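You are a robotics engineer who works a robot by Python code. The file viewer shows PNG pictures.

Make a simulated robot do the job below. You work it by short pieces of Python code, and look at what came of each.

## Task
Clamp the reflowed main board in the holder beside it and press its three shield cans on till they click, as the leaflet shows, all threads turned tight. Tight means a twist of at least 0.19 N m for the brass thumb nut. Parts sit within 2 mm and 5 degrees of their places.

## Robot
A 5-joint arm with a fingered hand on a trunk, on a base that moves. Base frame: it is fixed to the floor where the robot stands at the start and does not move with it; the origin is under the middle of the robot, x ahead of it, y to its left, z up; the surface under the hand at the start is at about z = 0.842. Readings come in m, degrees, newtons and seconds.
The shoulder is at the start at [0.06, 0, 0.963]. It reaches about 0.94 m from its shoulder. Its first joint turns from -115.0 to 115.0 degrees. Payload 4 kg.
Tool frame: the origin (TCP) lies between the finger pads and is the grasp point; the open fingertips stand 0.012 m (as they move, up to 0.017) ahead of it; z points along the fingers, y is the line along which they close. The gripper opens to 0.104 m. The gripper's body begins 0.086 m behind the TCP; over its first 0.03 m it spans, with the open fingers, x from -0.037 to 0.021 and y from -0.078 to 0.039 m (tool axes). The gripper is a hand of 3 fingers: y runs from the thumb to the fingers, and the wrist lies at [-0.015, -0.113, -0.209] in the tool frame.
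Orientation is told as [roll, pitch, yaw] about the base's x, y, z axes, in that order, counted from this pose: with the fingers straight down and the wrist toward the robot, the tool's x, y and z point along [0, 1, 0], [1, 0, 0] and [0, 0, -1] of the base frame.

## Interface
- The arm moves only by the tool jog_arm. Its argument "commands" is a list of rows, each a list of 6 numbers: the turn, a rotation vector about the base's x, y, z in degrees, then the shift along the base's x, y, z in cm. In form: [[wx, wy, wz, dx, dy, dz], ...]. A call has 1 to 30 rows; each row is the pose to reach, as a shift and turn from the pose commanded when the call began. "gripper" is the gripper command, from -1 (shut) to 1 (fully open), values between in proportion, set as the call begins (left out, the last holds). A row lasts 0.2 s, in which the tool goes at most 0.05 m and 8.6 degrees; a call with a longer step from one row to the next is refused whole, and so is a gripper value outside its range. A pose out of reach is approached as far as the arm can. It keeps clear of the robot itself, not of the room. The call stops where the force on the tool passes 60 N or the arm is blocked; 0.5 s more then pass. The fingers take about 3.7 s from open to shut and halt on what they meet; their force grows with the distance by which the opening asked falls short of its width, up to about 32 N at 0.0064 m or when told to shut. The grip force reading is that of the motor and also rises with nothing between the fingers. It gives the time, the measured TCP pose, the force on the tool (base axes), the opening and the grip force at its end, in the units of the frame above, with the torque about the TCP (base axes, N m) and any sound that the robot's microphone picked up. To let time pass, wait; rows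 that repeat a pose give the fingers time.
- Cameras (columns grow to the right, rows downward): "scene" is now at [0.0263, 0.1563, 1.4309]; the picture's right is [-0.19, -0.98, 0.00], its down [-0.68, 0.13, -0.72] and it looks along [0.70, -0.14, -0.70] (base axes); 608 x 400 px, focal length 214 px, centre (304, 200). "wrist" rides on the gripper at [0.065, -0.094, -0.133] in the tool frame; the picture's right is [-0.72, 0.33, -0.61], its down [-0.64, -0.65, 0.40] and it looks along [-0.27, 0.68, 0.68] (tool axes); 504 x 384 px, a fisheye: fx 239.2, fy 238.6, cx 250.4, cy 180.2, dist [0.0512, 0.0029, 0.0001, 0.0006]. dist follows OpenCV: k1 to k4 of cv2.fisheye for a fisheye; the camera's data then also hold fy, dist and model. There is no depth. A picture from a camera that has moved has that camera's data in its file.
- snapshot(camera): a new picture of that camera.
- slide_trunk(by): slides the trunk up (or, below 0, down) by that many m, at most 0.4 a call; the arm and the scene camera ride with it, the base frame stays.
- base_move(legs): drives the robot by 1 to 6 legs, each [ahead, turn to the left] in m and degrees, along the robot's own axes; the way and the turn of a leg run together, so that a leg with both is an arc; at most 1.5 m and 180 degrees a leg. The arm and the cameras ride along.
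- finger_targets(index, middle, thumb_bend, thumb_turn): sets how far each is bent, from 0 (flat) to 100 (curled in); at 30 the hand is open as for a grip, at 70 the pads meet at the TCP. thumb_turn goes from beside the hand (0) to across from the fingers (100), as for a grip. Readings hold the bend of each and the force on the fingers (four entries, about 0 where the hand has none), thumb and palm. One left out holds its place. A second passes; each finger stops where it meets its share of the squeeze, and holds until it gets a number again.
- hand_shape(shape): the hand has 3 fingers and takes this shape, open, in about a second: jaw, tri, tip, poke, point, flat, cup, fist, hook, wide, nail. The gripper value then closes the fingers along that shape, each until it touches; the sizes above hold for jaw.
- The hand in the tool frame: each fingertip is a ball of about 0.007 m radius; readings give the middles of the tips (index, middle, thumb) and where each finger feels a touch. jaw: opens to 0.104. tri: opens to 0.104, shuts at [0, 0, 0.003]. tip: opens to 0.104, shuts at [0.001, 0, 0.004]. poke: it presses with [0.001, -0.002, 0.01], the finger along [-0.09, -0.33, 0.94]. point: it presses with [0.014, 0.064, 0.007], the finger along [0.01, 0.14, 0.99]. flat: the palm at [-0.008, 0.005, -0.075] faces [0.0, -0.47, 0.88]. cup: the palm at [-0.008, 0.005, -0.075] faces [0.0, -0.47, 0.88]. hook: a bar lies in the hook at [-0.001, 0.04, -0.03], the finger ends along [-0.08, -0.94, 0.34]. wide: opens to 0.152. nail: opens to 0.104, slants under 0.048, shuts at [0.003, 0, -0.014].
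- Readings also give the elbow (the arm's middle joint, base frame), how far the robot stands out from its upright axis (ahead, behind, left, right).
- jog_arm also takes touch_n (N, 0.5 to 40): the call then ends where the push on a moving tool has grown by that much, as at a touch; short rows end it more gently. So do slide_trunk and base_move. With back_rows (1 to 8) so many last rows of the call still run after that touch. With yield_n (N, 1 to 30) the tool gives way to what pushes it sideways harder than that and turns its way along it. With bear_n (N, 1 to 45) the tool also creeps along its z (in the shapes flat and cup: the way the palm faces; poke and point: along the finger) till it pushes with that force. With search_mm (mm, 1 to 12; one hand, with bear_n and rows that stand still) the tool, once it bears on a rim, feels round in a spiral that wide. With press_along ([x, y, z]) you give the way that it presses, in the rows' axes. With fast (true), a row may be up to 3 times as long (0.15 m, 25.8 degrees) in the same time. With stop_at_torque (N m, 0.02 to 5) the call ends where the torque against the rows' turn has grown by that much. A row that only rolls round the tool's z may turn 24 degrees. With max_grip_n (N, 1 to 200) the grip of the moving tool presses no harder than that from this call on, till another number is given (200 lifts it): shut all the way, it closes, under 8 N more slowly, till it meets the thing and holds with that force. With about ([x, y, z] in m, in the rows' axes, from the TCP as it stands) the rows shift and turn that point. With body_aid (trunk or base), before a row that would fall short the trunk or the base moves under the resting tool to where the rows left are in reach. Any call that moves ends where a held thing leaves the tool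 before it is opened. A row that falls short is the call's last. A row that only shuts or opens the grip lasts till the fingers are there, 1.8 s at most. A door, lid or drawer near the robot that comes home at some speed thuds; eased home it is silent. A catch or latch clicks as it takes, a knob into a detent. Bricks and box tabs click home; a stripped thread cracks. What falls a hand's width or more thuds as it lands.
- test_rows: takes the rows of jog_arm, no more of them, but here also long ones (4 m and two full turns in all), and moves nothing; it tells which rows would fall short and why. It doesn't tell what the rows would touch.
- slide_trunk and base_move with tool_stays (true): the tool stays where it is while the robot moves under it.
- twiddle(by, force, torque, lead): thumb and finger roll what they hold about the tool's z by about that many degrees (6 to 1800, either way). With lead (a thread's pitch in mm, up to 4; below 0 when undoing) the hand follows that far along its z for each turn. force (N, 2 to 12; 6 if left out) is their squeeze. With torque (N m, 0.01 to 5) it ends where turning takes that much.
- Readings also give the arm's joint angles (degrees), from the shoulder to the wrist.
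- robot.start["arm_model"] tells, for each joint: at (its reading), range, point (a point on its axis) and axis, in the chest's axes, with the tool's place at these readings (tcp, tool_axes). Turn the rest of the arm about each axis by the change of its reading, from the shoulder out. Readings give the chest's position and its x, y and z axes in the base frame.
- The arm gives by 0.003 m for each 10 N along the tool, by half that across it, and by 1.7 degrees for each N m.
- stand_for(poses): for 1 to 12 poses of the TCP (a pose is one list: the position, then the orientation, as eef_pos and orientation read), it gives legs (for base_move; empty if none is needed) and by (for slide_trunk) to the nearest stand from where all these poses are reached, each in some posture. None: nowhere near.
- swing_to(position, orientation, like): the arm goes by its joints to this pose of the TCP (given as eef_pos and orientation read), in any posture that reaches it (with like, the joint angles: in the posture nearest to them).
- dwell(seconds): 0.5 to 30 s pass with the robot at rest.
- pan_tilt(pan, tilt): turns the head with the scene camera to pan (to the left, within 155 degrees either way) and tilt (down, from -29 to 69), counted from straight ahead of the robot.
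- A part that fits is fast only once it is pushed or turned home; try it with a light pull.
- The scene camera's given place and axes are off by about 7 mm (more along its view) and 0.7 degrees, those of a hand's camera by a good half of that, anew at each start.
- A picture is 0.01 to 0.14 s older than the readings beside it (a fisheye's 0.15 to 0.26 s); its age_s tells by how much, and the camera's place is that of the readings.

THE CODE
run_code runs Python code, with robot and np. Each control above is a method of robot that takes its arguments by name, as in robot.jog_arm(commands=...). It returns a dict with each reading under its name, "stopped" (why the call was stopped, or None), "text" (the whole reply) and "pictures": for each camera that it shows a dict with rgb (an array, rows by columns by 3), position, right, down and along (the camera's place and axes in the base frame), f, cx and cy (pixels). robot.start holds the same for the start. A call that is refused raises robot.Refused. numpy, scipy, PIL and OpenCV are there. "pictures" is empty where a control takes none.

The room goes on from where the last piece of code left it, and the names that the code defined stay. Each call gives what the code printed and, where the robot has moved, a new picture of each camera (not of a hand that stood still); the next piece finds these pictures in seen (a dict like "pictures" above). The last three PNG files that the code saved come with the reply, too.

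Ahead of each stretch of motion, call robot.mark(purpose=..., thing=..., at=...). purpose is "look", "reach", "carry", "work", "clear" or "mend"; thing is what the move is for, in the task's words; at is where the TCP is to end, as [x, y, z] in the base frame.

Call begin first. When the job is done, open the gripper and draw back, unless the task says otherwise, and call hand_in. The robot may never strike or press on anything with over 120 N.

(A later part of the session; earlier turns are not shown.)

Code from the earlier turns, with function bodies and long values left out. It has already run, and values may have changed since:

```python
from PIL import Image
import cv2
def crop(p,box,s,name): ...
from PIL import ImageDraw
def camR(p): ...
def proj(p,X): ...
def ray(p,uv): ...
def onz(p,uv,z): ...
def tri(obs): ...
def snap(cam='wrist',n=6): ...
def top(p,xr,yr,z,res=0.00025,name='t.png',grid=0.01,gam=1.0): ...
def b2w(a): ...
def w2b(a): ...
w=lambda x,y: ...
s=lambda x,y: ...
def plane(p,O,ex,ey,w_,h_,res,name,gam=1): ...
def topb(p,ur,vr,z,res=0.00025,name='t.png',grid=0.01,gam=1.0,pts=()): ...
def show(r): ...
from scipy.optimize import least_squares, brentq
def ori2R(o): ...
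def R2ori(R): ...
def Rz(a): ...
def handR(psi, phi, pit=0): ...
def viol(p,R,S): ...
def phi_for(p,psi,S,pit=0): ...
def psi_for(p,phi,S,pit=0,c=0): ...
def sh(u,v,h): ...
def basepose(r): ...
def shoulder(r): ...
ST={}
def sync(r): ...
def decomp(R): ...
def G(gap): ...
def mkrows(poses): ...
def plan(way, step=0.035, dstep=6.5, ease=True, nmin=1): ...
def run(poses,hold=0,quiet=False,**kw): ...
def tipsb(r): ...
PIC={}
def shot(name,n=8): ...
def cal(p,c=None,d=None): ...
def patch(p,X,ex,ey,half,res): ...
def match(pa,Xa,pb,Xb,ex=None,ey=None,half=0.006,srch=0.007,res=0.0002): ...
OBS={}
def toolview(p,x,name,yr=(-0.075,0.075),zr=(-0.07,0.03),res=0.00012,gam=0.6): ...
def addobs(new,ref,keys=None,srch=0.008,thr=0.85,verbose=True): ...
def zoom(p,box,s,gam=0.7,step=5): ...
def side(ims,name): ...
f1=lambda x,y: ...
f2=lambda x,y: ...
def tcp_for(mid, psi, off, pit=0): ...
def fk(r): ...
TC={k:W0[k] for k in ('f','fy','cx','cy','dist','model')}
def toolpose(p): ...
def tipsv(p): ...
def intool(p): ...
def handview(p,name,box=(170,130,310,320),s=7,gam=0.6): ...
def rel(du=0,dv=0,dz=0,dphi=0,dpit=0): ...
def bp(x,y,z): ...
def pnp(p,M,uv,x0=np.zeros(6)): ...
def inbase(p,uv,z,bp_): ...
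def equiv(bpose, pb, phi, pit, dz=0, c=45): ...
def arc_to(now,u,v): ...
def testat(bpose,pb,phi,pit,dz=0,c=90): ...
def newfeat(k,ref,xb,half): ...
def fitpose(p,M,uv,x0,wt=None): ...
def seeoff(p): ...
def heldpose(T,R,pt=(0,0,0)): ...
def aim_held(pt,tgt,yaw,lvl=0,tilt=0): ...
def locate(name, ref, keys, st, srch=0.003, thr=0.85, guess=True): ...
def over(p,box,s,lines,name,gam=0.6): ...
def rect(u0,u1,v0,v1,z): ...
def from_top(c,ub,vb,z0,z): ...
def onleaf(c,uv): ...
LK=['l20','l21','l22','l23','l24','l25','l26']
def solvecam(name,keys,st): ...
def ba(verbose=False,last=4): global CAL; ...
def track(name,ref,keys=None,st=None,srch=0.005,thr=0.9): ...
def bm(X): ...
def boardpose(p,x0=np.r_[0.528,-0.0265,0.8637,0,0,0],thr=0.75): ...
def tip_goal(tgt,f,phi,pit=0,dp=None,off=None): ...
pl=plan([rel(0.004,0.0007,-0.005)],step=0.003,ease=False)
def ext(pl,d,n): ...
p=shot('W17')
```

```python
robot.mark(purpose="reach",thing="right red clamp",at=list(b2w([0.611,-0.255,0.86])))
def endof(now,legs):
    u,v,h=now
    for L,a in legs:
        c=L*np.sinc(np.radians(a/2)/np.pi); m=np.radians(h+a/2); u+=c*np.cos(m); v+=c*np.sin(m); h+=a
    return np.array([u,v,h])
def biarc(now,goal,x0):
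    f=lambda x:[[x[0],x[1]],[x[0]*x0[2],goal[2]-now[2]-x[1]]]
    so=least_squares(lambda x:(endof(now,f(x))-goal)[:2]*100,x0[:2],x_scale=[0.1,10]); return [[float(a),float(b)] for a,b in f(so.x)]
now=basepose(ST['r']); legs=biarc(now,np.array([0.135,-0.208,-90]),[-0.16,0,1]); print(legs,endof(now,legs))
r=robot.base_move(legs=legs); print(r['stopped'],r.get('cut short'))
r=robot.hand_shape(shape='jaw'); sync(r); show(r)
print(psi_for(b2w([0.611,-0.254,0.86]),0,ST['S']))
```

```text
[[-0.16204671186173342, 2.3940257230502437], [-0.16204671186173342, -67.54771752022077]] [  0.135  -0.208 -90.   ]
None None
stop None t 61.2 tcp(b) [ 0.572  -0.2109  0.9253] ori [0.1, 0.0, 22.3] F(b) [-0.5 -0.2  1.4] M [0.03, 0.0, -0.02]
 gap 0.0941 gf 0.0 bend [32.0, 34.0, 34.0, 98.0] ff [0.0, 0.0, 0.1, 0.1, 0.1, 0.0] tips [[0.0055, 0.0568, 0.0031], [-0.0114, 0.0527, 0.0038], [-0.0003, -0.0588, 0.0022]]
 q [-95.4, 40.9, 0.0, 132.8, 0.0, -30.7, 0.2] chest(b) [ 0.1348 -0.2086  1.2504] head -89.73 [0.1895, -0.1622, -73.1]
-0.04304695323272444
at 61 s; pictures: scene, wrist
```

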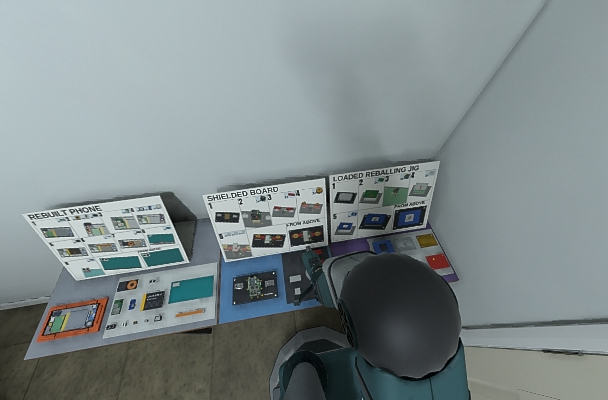

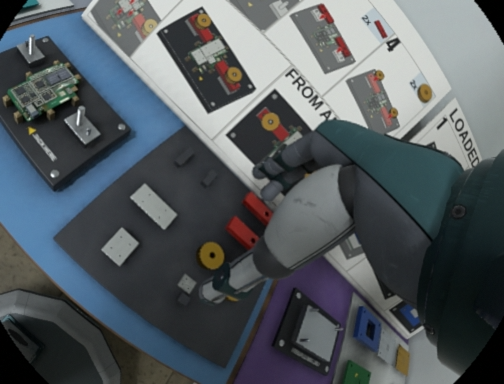

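```python
for k in ('brd1','brd2'): pass
FIXK=[k for k in OBS if not k.startswith(('brd','pad'))]
p=shot('W18'); p['delta']=np.zeros(6); track('W18','W1',FIXK,st=3,srch=0.008,thr=0.88)
r=run(plan([(0.605,-0.252,0.888,0,0)],step=0.008),gripper=G(0.028),hold=1)
p=shot('W19'); track('W19','W18',srch=0.008,thr=0.88); print(tipsv(p),[k for k in OBS if 'W19' in OBS[k]])
side([topb(cal(PIC[n]),(0.51,0.68),(-0.29,-0.20),0.8596,0.00015,None,0.01,0.7,pts=tipsv(p)) for n in ('W18','W19')],'a.png')
zoom(p,(130,150,300,330),6).save('b.png')
```

```text
W18 24 rms 0.15 delta [2.1 0.6 0.1] [-0.15  0.17  0.08]
map-aim [ 0.4  1.1 -0.7] [ 0.02  0.23 -0.13]
stop None t 66.8 tcp(b) [ 0.6047 -0.2514  0.8863] ori [0.2, 0.3, 16.9] F(b) [-0.1  1.1  0.1] M [-0.01, -0.03, 0.01]
 gap 0.0293 gf 0.0 bend [60.0, 60.0, 58.0, 100.0] ff [0.1, 0.0, 0.1, 0.0, 0.0, 0.0] tips [[0.0054, 0.0212, 0.0041], [-0.0111, 0.0206, 0.0038], [0.0007, -0.022, 0.0034]]
 q [-90.0, 48.9, 0.0, 124.8, 0.0, -30.5, 0.1] chest(b) [ 0.1349 -0.2087  1.2504] head -89.74 [0.1895, -0.1622, -73.1]
   joints allow a turn about the tool's z of : [0.0, 0.0]
 aim [ 0.605 -0.252  0.888] [ 0.2 -0.  -0. ] is [ 0.2 -0.2 -0.3]
W19 17 rms 0.18 delta [1.7 1.2 1.7] [-0.14  0.2   0.11]
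map-aim [-0.5  3.4  0.3] [0.14 0.42 0.08]
[[ 0.6257 -0.2431  0.8841]
 [ 0.6251 -0.2596  0.8843]
 [ 0.5825 -0.248   0.8851]] ['scrFR', 'med', 'bigL', 'bigR', 'small', 'l2', 'l3', 'l4', 'l6', 'l7', 'l8', 'l9', 'l11', 'l12', 'l14', 'blkR3', 'blkR4']
at 67 s; pictures: scene, wrist, a.png, b.png
```

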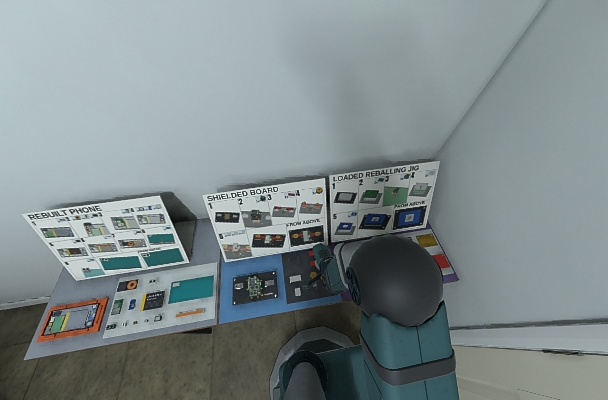

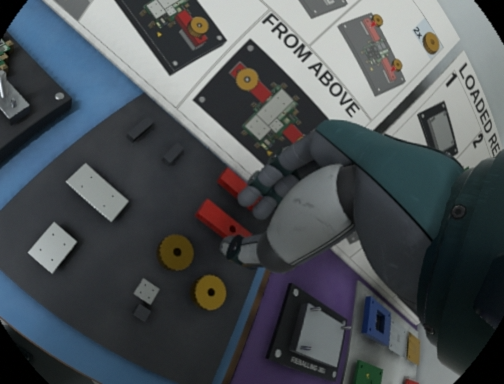

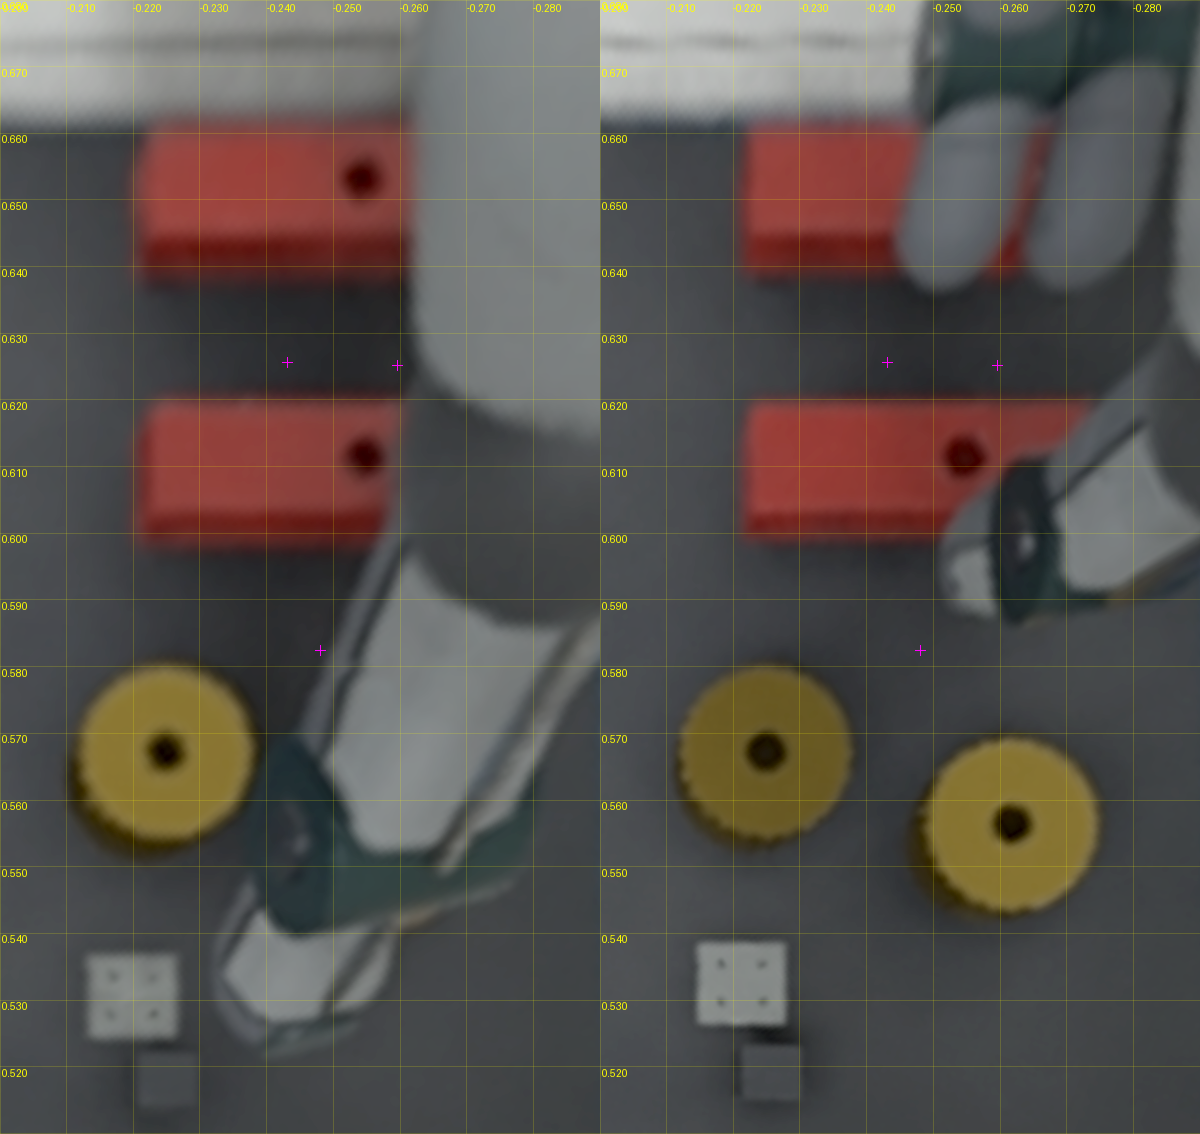

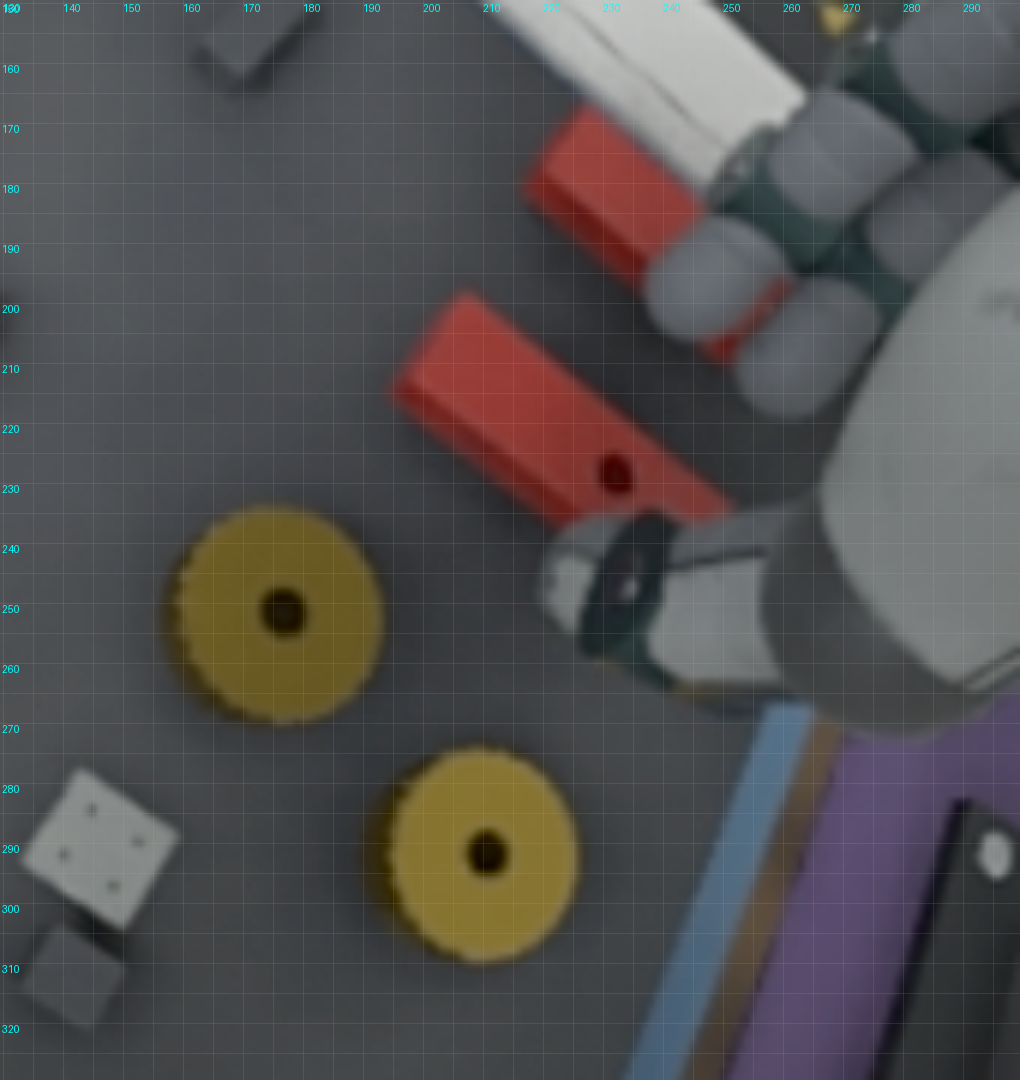

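```python
pl=plan([rel(0.0068,-0.001,-0.010),rel(0.0068,-0.001,-0.024)],step=0.005,ease=False)
r=run(ext(pl,(0,0,-0.0013),3),touch_n=2)
p=shot('W20'); track('W20','W19',srch=0.006,thr=0.88); print(tipsv(p))
topb(cal(p),(0.57,0.68),(-0.29,-0.20),0.8596,0.00012,'a.png',0.01,0.7,pts=tipsv(p))
```

```text
(synced)
stop stopped in row 8: the force on the tool changed by as much as was asked; the commanded pose now lies on the row's line, as far along as the tool got t 68.8 tcp(b) [ 0.611  -0.2523  0.864 ] ori [0.1, 0.3, 16.9] F(b) [ 0.7 -0.1 -0.5] M [0.03, -0.01, 0.0]
 gap 0.0299 gf 0.1 bend [60.0, 59.0, 58.0, 100.0] ff [0.0, 0.0, 0.0, 0.1, 0.0, 0.0] tips [[0.0054, 0.0212, 0.0041], [-0.0111, 0.0206, 0.0038], [0.0007, -0.022, 0.0034]]
 q [-89.9, 53.2, 0.0, 121.7, 0.0, -31.8, 0.0] chest(b) [ 0.1347 -0.2086  1.2503] head -89.74 [0.1895, -0.1622, -73.1]
   joints allow a turn about the tool's z of : [0.0, 0.0]
   stopped in row 8 : the force on the tool changed by as much as was asked; the commanded pose now lies on the row's line, as far along as the tool got
 aim [ 0.6118 -0.253   0.8601] [ 0.08 -0.   -0.  ] is [ 0.2 -0.1 -0.3]
W20 13 rms 0.25 delta [2.5 0.1 0.5] [-0.19  0.16  0.05]
map-aim [1.3 1.4 0.4] [-0.1   0.04  0.04]
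[[ 0.6334 -0.2455  0.8602]
 [ 0.6329 -0.262   0.8605]
 [ 0.5903 -0.2503  0.8612]]
at 69 s; pictures: scene, wrist, a.png
```

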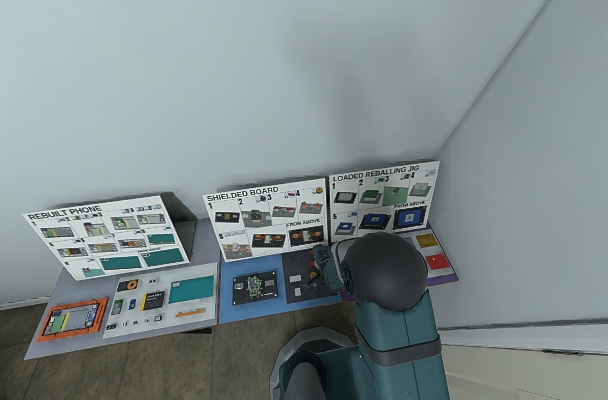

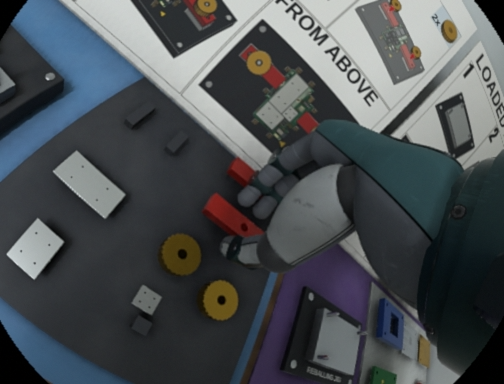

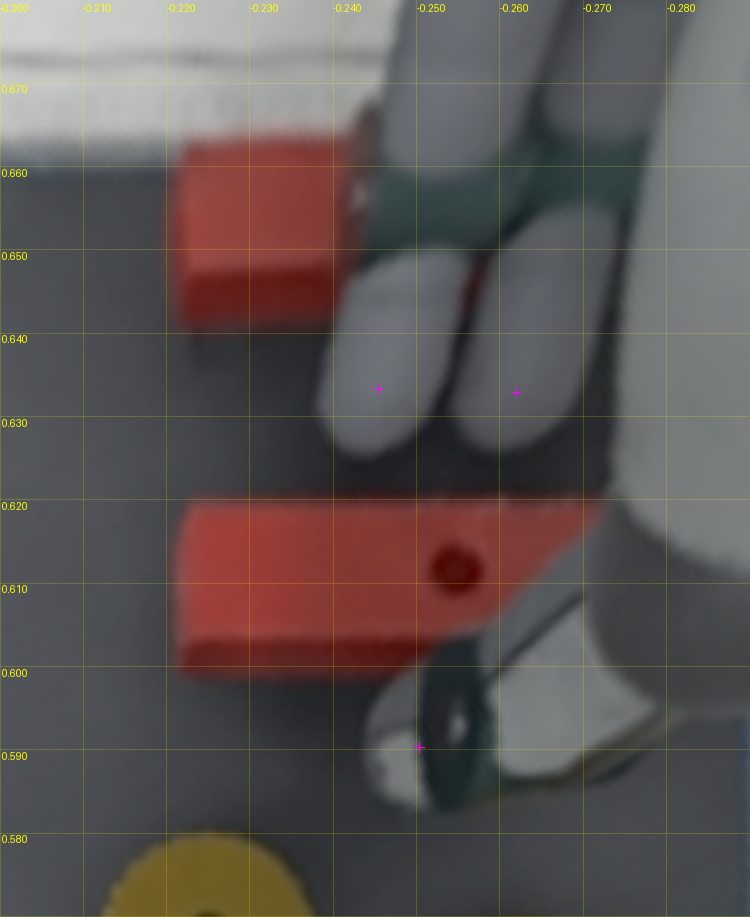

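```python
pl=plan([rel(-0.0015,0,0)],ease=False); pl=pl*3
r=run(ext(pl,(0,0,-0.0011),3),gripper=G(0.022),quiet=True)
r=run(plan([rel(0.001,0,-0.0005)]),hold=2,gripper=-1,max_grip_n=12)
p=shot('W21'); track('W21','W20',srch=0.006,thr=0.88); print(tipsv(p))
topb(cal(p),(0.57,0.68),(-0.29,-0.20),0.8596,0.00012,'a.png',0.01,0.7,pts=tipsv(p))
```

```text
stop None t 71.4 tcp(b) [ 0.6102 -0.2503  0.8598] ori [0.2, 0.2, 16.5] F(b) [-0.7  0.3 -0.3] M [0.02, 0.01, -0.02]
 gap 0.0129 gf 11.7 bend [66.0, 65.0, 64.0, 100.0] ff [4.6, 2.3, 0.0, 0.1, 7.1, 0.0] tips [[0.0062, 0.0119, 0.0042], [-0.0108, 0.0132, 0.0038], [-0.0004, -0.0138, 0.0027]]
 q [-89.9, 53.8, 0.0, 121.4, 0.0, -32.1, 0.4] chest(b) [ 0.1348 -0.2086  1.2504] head -89.74 [0.1895, -0.1622, -73.1]
   mean force : [0.08, -0.31, 0.47]
   touch : [[0.0055, 0.0077, 0.0039], [-0.0106, 0.0074, 0.0039], [-0.0001, -0.0078, 0.004]]
   joints allow a turn about the tool's z of : [0.0, 0.0]
 aim [ 0.6105 -0.2523  0.8602] [ 0.01 -0.1  -0.3 ] is [-0.2 -0.2 -0.2]
W21 12 rms 0.27 delta [2.1 0.3 1.8] [-0.06  0.1   0.04]
map-aim [1.6 1.5 1.2] [ 0.12  0.09 -0.15]
[[ 0.6239 -0.2446  0.8571]
 [ 0.6252 -0.2616  0.8575]
 [ 0.5982 -0.2512  0.8588]]
at 71 s; pictures: scene, wrist, a.png
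```

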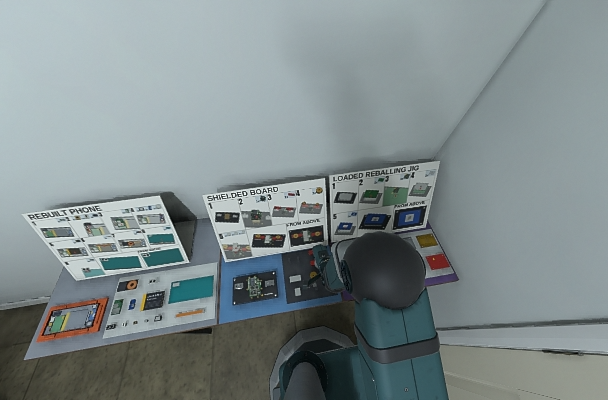

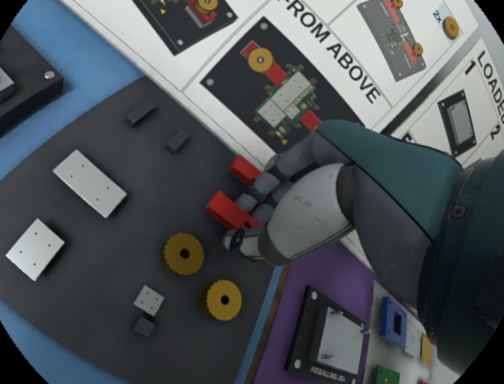

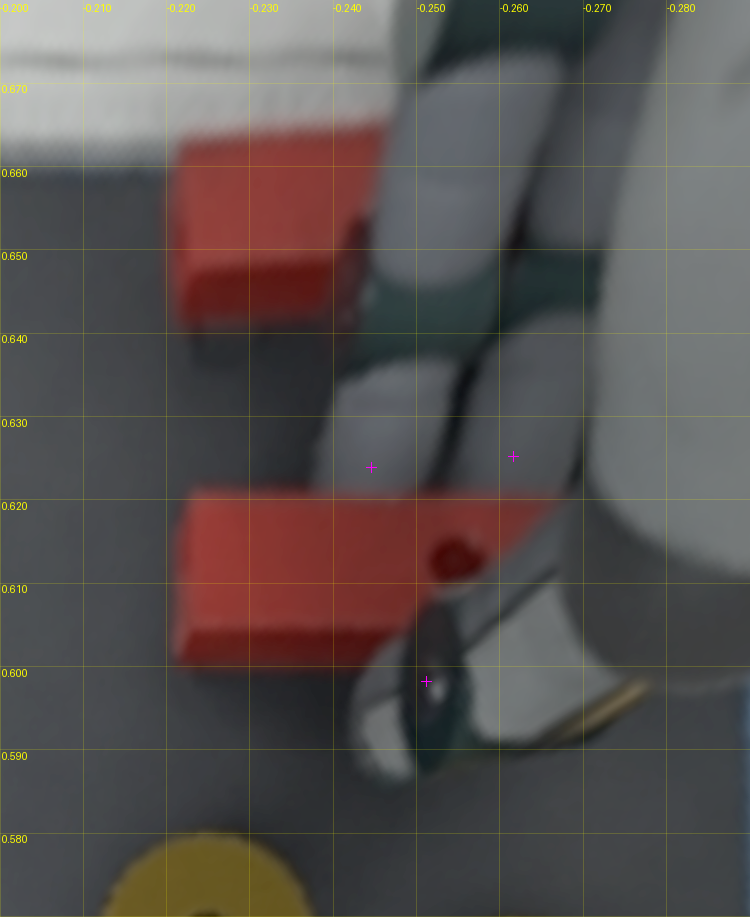

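```python
robot.mark(purpose="carry",thing="right red clamp",at=list(b2w([0.564,-0.052,0.874])))
r=run(plan([rel(0,0,0.02),rel(-0.046,0,0.047)],step=0.018))
p=shot('W22'); track('W22','W18',srch=0.008,thr=0.88); print(tipsv(p))
side([zoom(PIC[n],(195,175,285,270),8,0.7) for n in ('W21','W22')],'a.png')
topb(cal(p),(0.57,0.69),(-0.30,-0.20),0.851,0.00012,'b.png',0.01,0.55)
```

```text
stop None t 73.3 tcp(b) [ 0.5644 -0.2517  0.9069] ori [0.2, 0.2, 16.5] F(b) [ 0.7 -0.  -0.4] M [0.01, 0.01, 0.01]
 gap 0.0129 gf 12.6 bend [67.0, 66.0, 65.0, 100.0] ff [7.2, 4.0, 0.1, 0.0, 11.2, 0.0] tips [[0.0052, 0.0118, 0.0044], [-0.0112, 0.0118, 0.0029], [-0.0004, -0.0138, 0.0027]]
 q [-89.9, 43.8, 0.0, 133.3, 0.0, -34.0, 0.4] chest(b) [ 0.1348 -0.2086  1.2504] head -89.74 [0.1895, -0.1622, -73.1]
   touch : [[0.0053, 0.0067, 0.0033], [-0.01, 0.0069, 0.0037], [-0.0004, -0.0091, 0.0031]]
   joints allow a turn about the tool's z of : [0.0, 0.0]
 aim [ 0.5645 -0.2523  0.9072] [ 0.03 -0.1  -0.3 ] is [-0.2 -0.2 -0.2]
W22 20 rms 0.17 delta [2.6 0.6 0.1] [-0.13  0.14 -0.01]
map-aim [2.3 0.9 1.2] [ 0.1   0.01 -0.2 ]
[[ 0.5785 -0.2463  0.904 ]
 [ 0.5785 -0.2627  0.9054]
 [ 0.5529 -0.2518  0.9058]]
at 73 s; pictures: scene, wrist, a.png, b.png
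```

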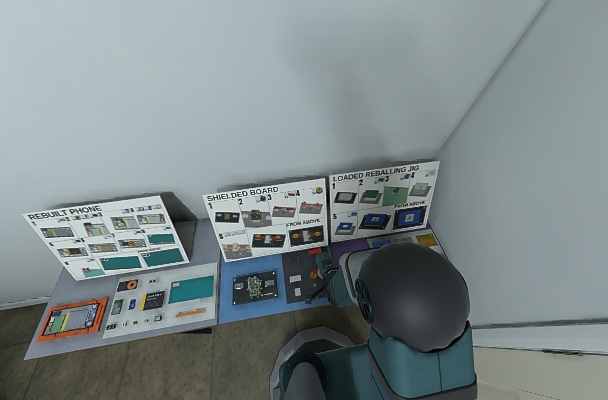

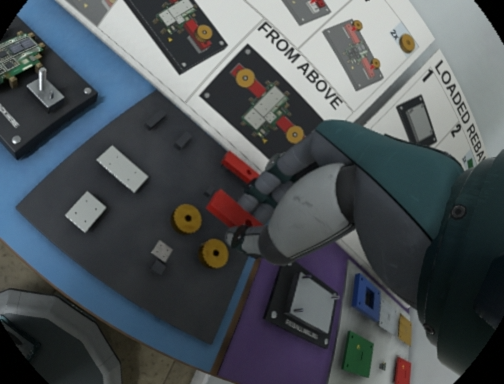

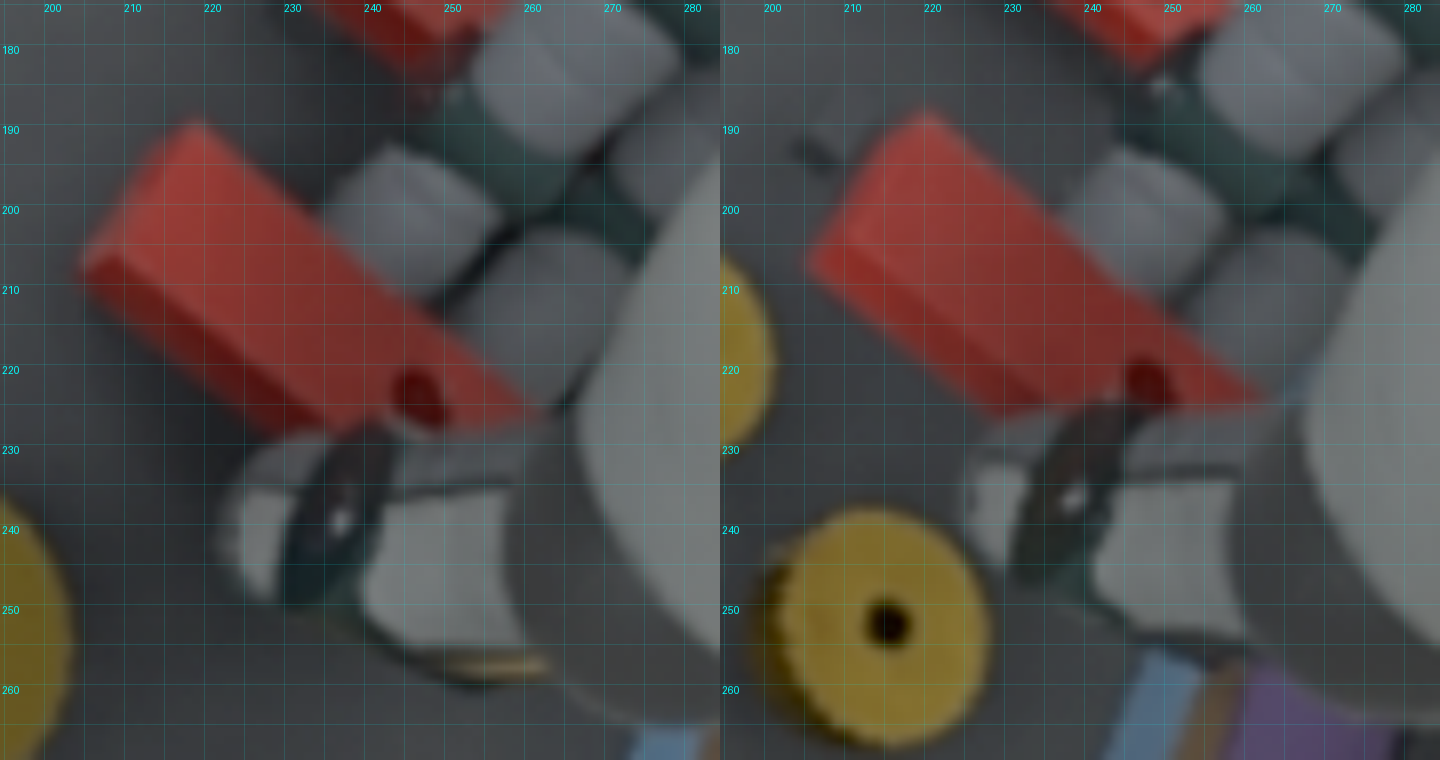

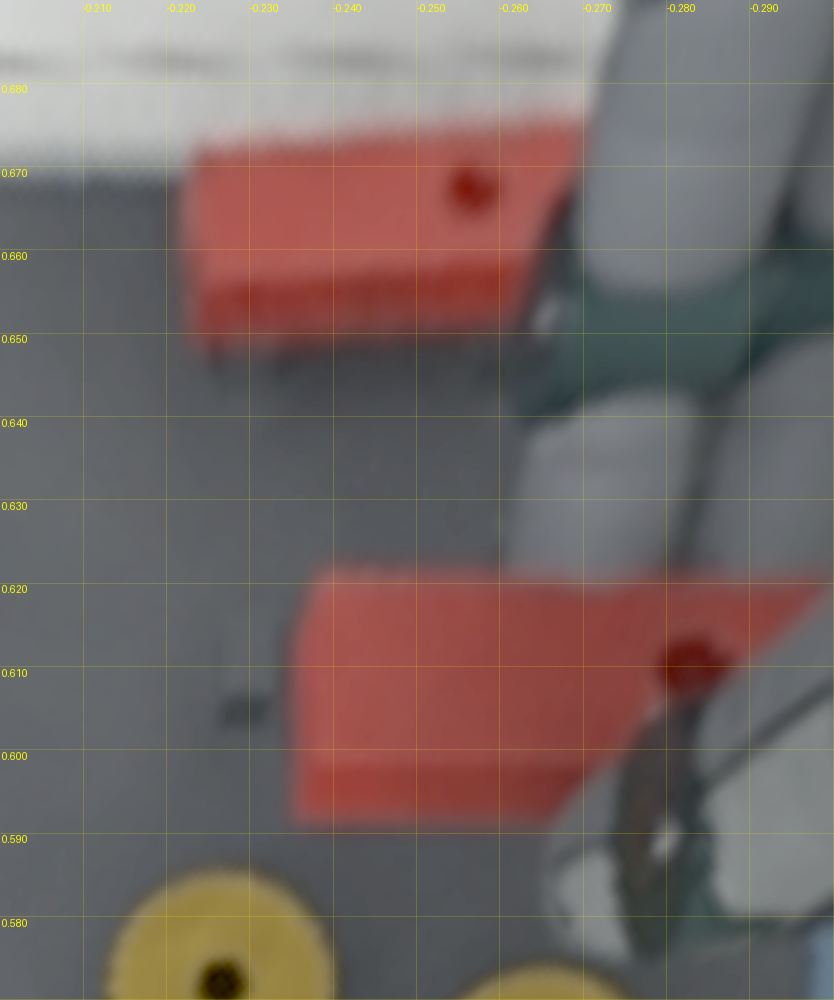

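```python
r=robot.base_move(legs=[[-0.198,0]]); sync(r); show(r)
p=shot('W23'); p['delta']=PIC['W22']['delta'].copy(); track('W23','W10',FIXK,st=4,srch=0.008,thr=0.88); print(tipsv(p),[k for k in OBS if 'W23' in OBS[k]])
zoom(p,(130,165,285,275),9,0.7).save('a.png')
side([zoom(PIC['W10'],(55,262,100,305),12),zoom(PIC['W22'],(25,60,70,110),12),zoom(PIC['W13'],(235,282,270,320),12)],'b.png')
```

```text
stop None t 75.2 tcp(b) [ 0.5632 -0.0525  0.9082] ori [0.2, 0.2, 16.5] F(b) [ 0.8  0.1 -0.2] M [-0.01, 0.01, 0.01]
 gap 0.0129 gf 11.6 bend [67.0, 66.0, 65.0, 100.0] ff [7.3, 4.0, 0.1, 0.0, 11.2, 0.0] tips [[0.0052, 0.0118, 0.0044], [-0.0112, 0.0118, 0.0029], [-0.0004, -0.0138, 0.0027]]
 q [-89.9, 43.8, 0.0, 133.3, 0.0, -34.0, 0.4] chest(b) [ 0.1336 -0.0087  1.2506] head -89.8 [0.1334, 0.0272, -72.9]
   touch : [[0.0044, 0.0071, 0.0031], [-0.0104, 0.0072, 0.0026], [-0.0005, -0.0082, 0.0031]]
W23 11 rms 0.16 delta [ 0.7 -3.6 -0.7] [ 0.15 -0.2   0.09]
map-aim [ 1.3 -4.5 -1.7] [ 0.13 -0.22 -0.02]
[[ 0.5763 -0.0518  0.9021]
 [ 0.5763 -0.0682  0.9035]
 [ 0.5507 -0.0574  0.9038]] ['jack', 'here', 'blkR2', 'blkL1', 'blkL2', 'scrNL', 'scrFL', 'l22', 'l24', 'l25', 'l26']
at 75 s; pictures: scene, wrist, a.png, b.png
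```

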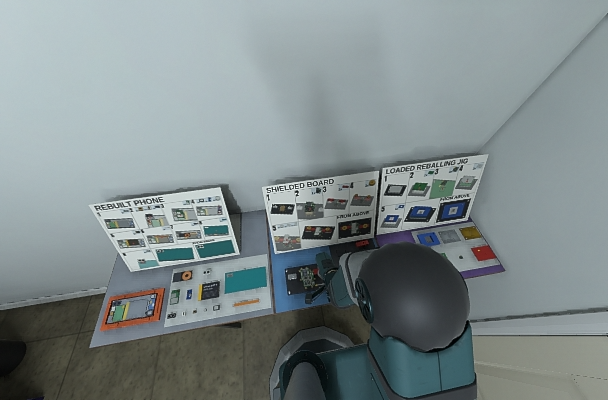

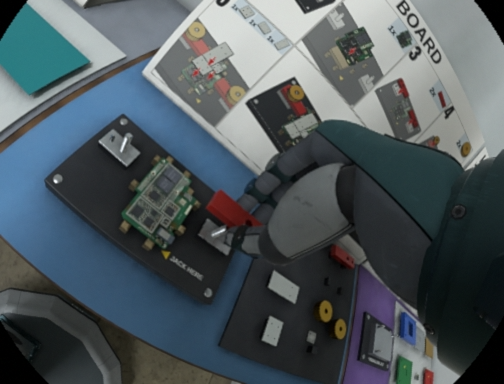

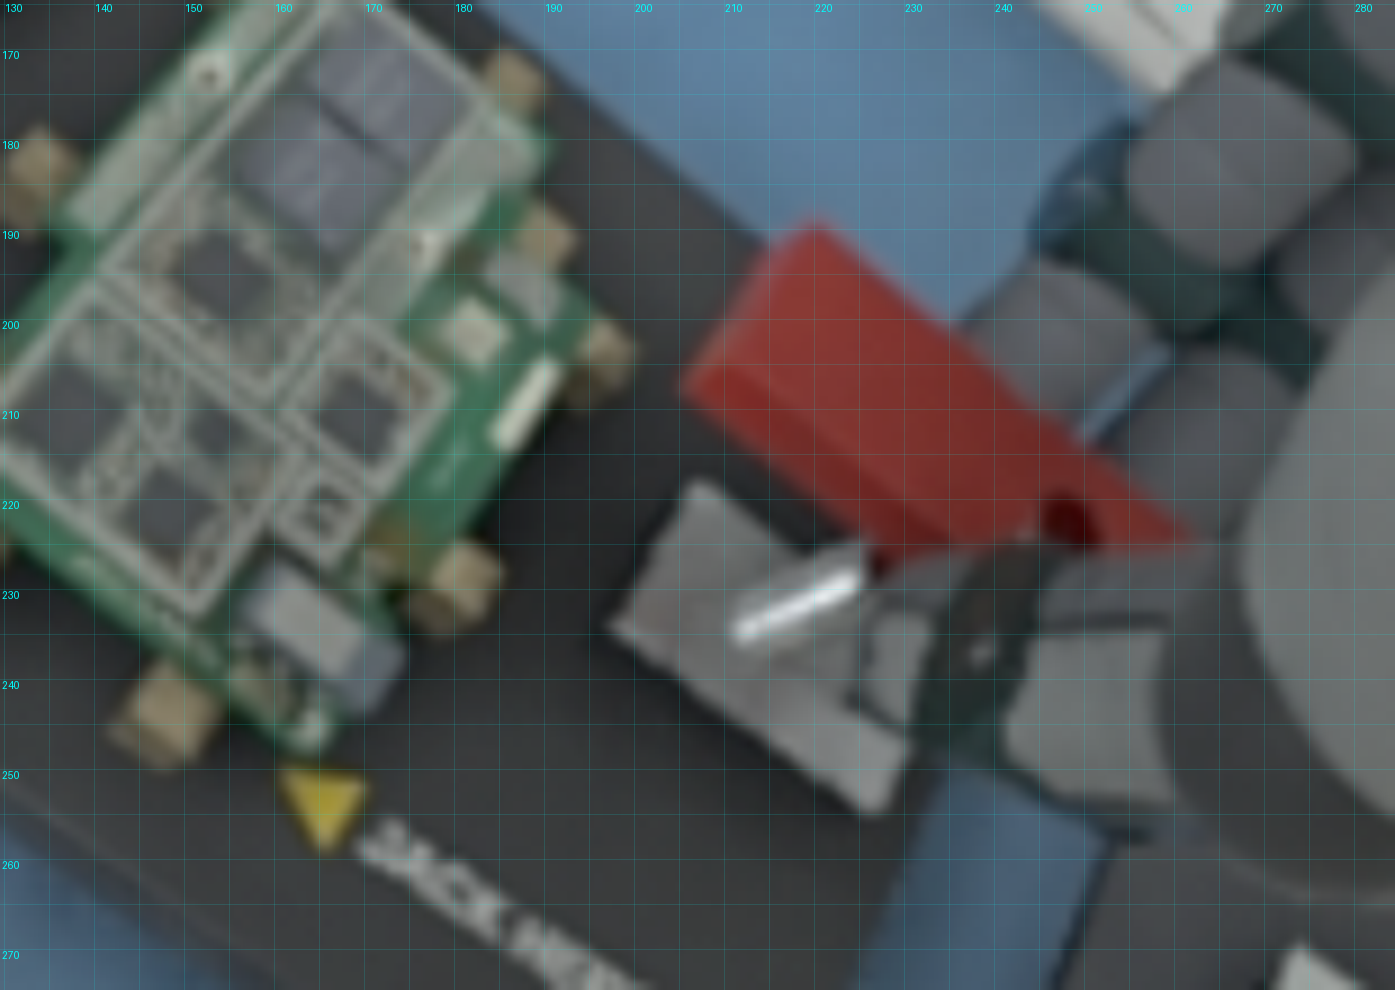

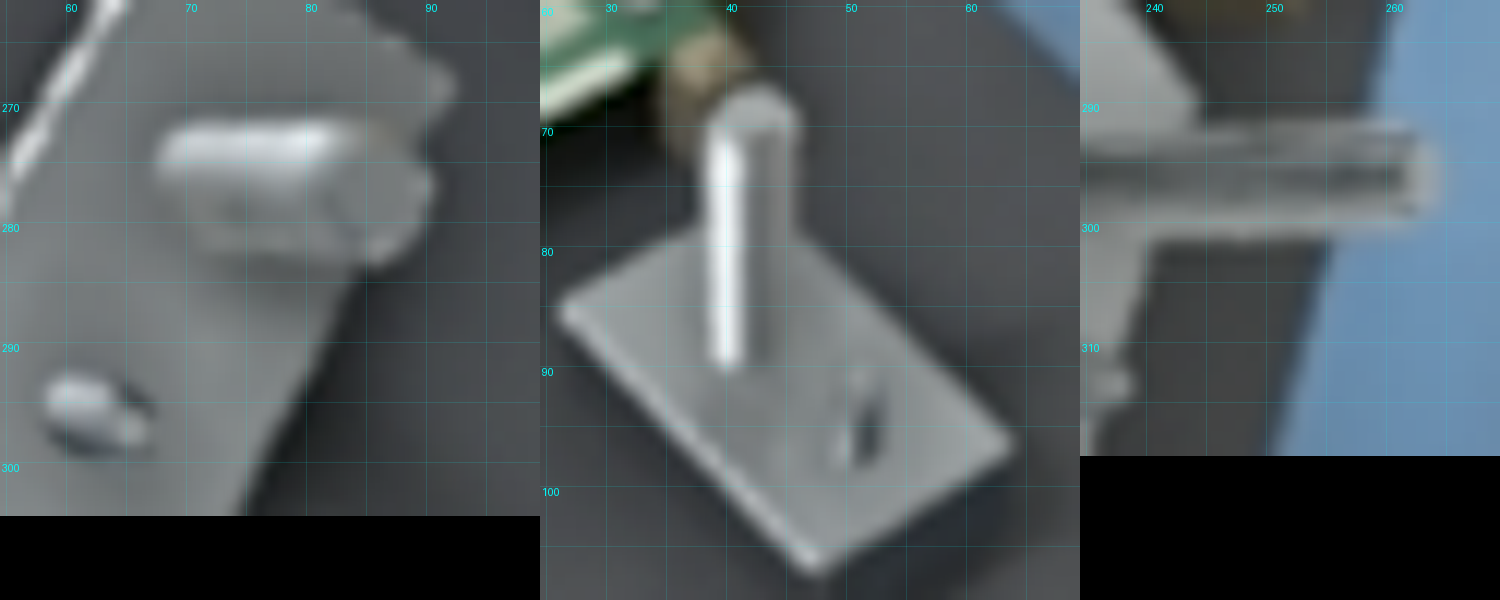

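```python
X,e=tri([(cal(PIC[n]),uv) for n,uv in [('W10',(86.2,278)),('W22',(42.6,69)),('W13',(262.3,296)),('W1',(115.9,106.4)),('W2',(73.8,148.8))]]); STUDR=w2b(X); print(STUDR,e)
X,e=tri([(cal(PIC[n]),uv) for n,uv in [('W10',(65,297)),('W22',(51,91)),('W13',(237,313.7))]]); PINR=w2b(X); print(PINR,e)
X,e=tri([(cal(PIC[n]),proj(cal(PIC[n]),b2w(x))) for n,x in [('W18',(0.6116,-0.2548,0.8596)),('W19',(0.6116,-0.2547,0.8596)),('W20',(0.6116,-0.2547,0.8596))]]); print(w2b(X))
T,R=toolpose(PIC['W21']); h21=R.T@(onz(cal(PIC['W21']),(246.3,224.3),0.8596)-T); print(h21)
HOLE=onz(cal(TC),(247.8,222.8),h21[2]); print(HOLE)
def at(p,x): T,R=toolpose(p); return w2b(T+R@np.array(x))
p=PIC['W23']; h=at(p,HOLE); print(h)
topb(cal(p),(0.54,0.59),(-0.09,-0.015),h[2],0.00007,'a.png',0.005,0.7,pts=[h,STUDR,PINR])
topb(cal(p),(0.52,0.60),(-0.04,0.03),0.865,0.00007,'b.png',0.005,0.8)
```

```text
[ 0.5652 -0.0552  0.8851] [array([ 0. , -0.4]), array([-0. ,  0.4]), array([0.3, 0.4]), array([ 0.2, -0.4]), array([-0.4,  0.2])]
[ 0.5648 -0.0681  0.8708] [array([ 0.2, -0. ]), array([0. , 0.4]), array([ 0.4, -0.1])]
[ 0.6112 -0.2545  0.8601]
[-0.0032  0.0004  0.0018]
[-0.0038  0.0023  0.0018]
[ 0.5668 -0.0608  0.9047]
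at 75 s; pictures: a.png, b.png
```

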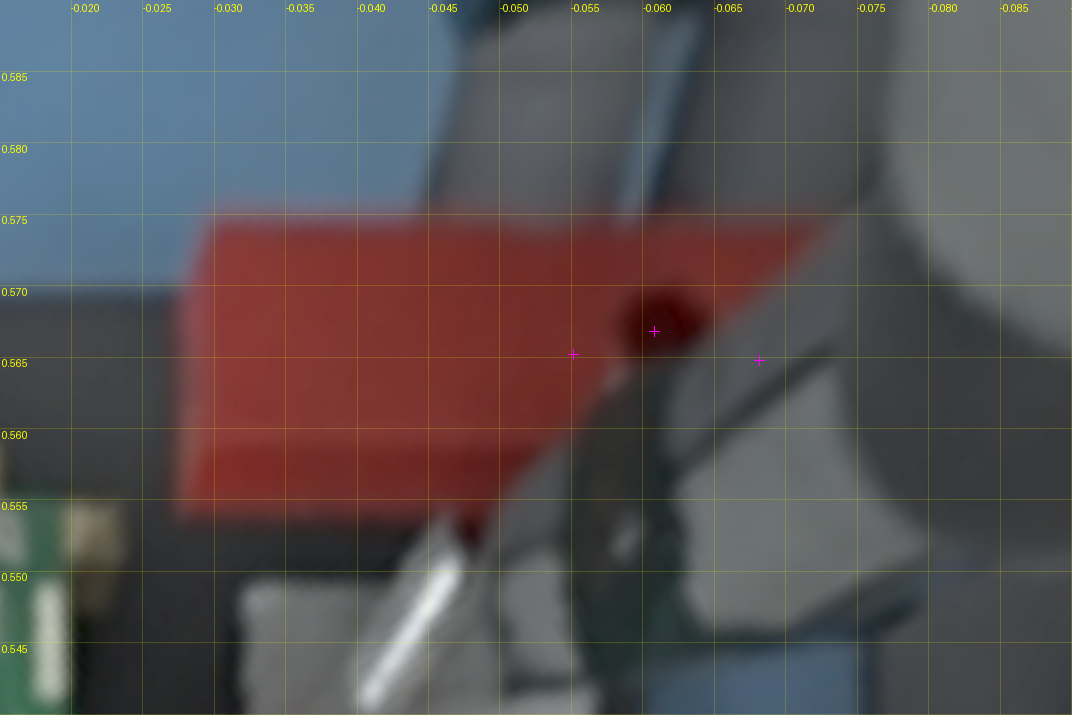

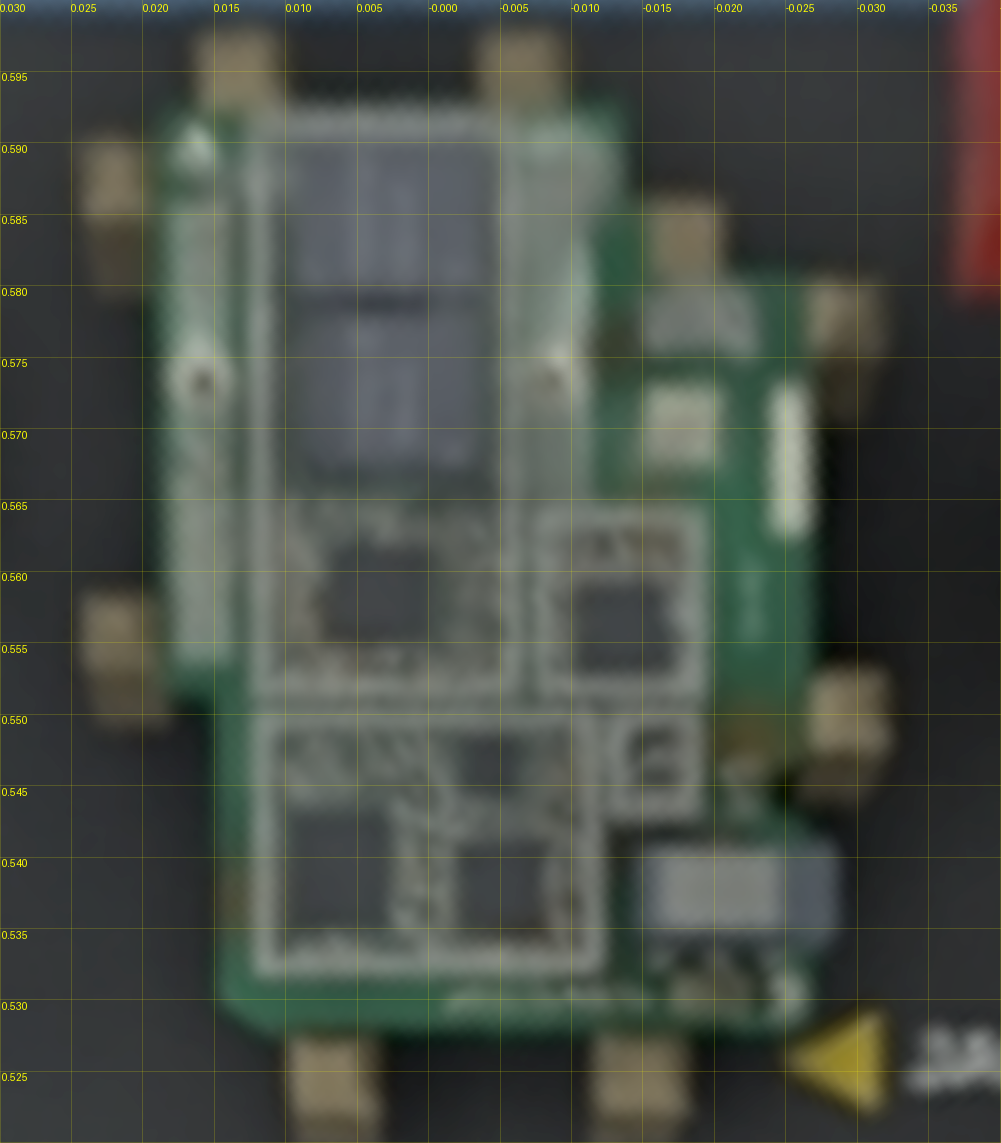

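```python
def profile(p,z,ur,vr):
    us=np.arange(*ur,0.0001); vs=np.linspace(*vr,20); Vv,Uu=np.meshgrid(vs,us)
    uv=proj(cal(p),b2w(np.stack([Uu,Vv,np.full_like(Uu,z)],-1))).astype(np.float32)
    return us,cv2.remap(p['rgbf'],uv[...,0],uv[...,1],cv2.INTER_CUBIC).mean(1)
def plot(curves,name,W=1400,H=330):
    I=Image.new('RGB',(W,H*len(curves)),'white'); d=ImageDraw.Draw(I)
    for j,(x,y) in enumerate(curves):
        X=(x-x[0])/(x[-1]-x[0])*W
        for t in np.arange(np.ceil(x[0]*1000),x[-1]*1000):
            c=(t/1000-x[0])/(x[-1]-x[0])*W; d.line([(c,j*H),(c,j*H+H)],fill=(220,220,220)); d.text((c,j*H),str(int(t)),fill='black')
        lum=y@[.299,.587,.114]
        for yy,col in ((y[:,0],'red'),(y[:,1],'green'),(lum,'black')): d.line(list(zip(X,j*H+H-yy/y.max()*(H-15))),fill=col)
    I.save(name)
plot([profile(PIC['W20'],0.8596,(0.594,0.626),(-0.227,-0.234)),profile(PIC['W21'],0.8596,(0.595,0.627),(-0.227,-0.234)),profile(PIC['W23'],h[2],(0.549,0.581),(-0.033,-0.040))],'a.png')
for n in ('W20','W21','W23'): print(w2b(cal(PIC[n])['position']))
```

```text
[ 0.5174 -0.1897  0.9954]
[ 0.5177 -0.1895  0.9927]
[0.4693 0.0042 1.0372]
at 75 s; pictures: a.png
```

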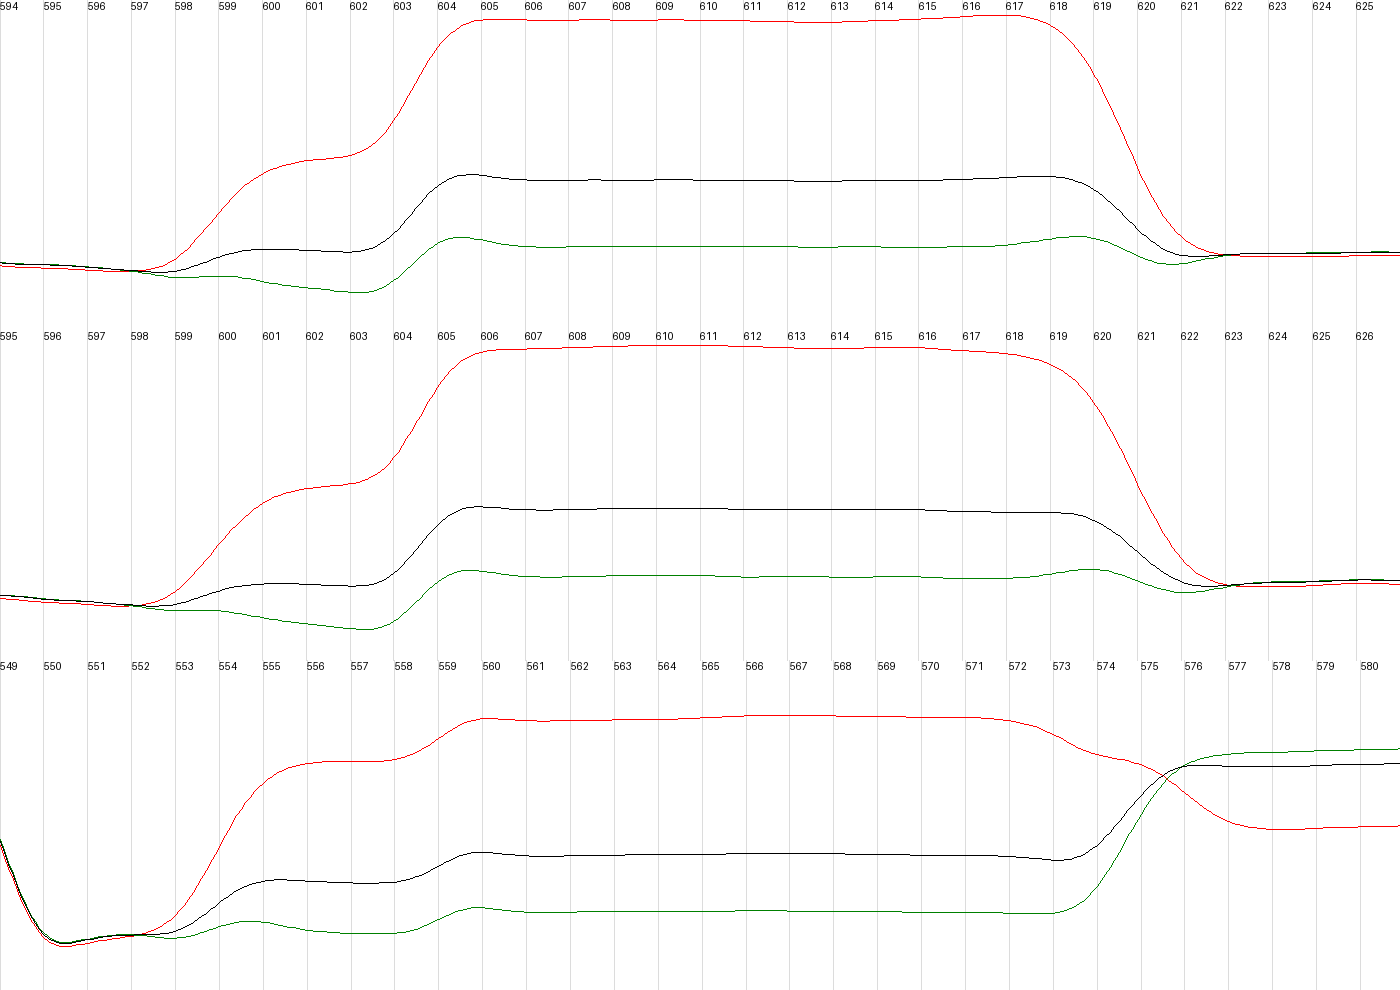

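```python
t=tip_goal((0.565,-0.0552,0.896),0,0,1.6,off=HOLE)
r=run(plan([t],step=0.005),hold=1)
p=shot('W24'); track('W24','W23',srch=0.006,thr=0.88); h=at(p,HOLE); print(h,decomp(toolpose(p)[1]))
topb(cal(p),(0.54,0.59),(-0.09,-0.015),h[2],0.00007,'a.png',0.005,0.7,pts=[h,STUDR,PINR])
```

```text
stop None t 76.5 tcp(b) [ 0.5622 -0.0478  0.8999] ori [0.1, -1.5, 17.4] F(b) [ 0.1 -0.  -0.6] M [-0.02, 0.0, 0.0]
 gap 0.0129 gf 12.1 bend [67.0, 66.0, 65.0, 100.0] ff [7.3, 3.9, 0.0, 0.0, 11.2, 0.1] tips [[0.0052, 0.0118, 0.0044], [-0.0112, 0.0118, 0.0029], [-0.0004, -0.0138, 0.0027]]
 q [-90.6, 45.9, 0.0, 133.8, 0.0, -38.3, 0.1] chest(b) [ 0.134  -0.0095  1.2499] head -89.79 [0.1334, 0.027, -72.9]
   touch : [[0.0044, 0.007, 0.0031], [-0.0105, 0.0071, 0.0027], [-0.0001, -0.0095, 0.0033]]
   joints allow a turn about the tool's z of : [0.0, 0.0]
 aim [ 0.5612 -0.0469  0.8994] [ 0.9 -0.   1.6] is [ 0.7 -0.1  1.5]
W24 10 rms 0.17 delta [ 2.  -1.9 -0.8] [ 0.2  -0.24  0.22]
map-aim [ 2.2 -3.2 -1.3] [ 0.22 -0.21  0.01]
[ 0.5659 -0.054   0.8964] (np.float64(0.9081051141612991), np.float64(-0.21771867139994996), np.float64(1.8141716507280718))
at 77 s; pictures: scene, wrist, a.png
```

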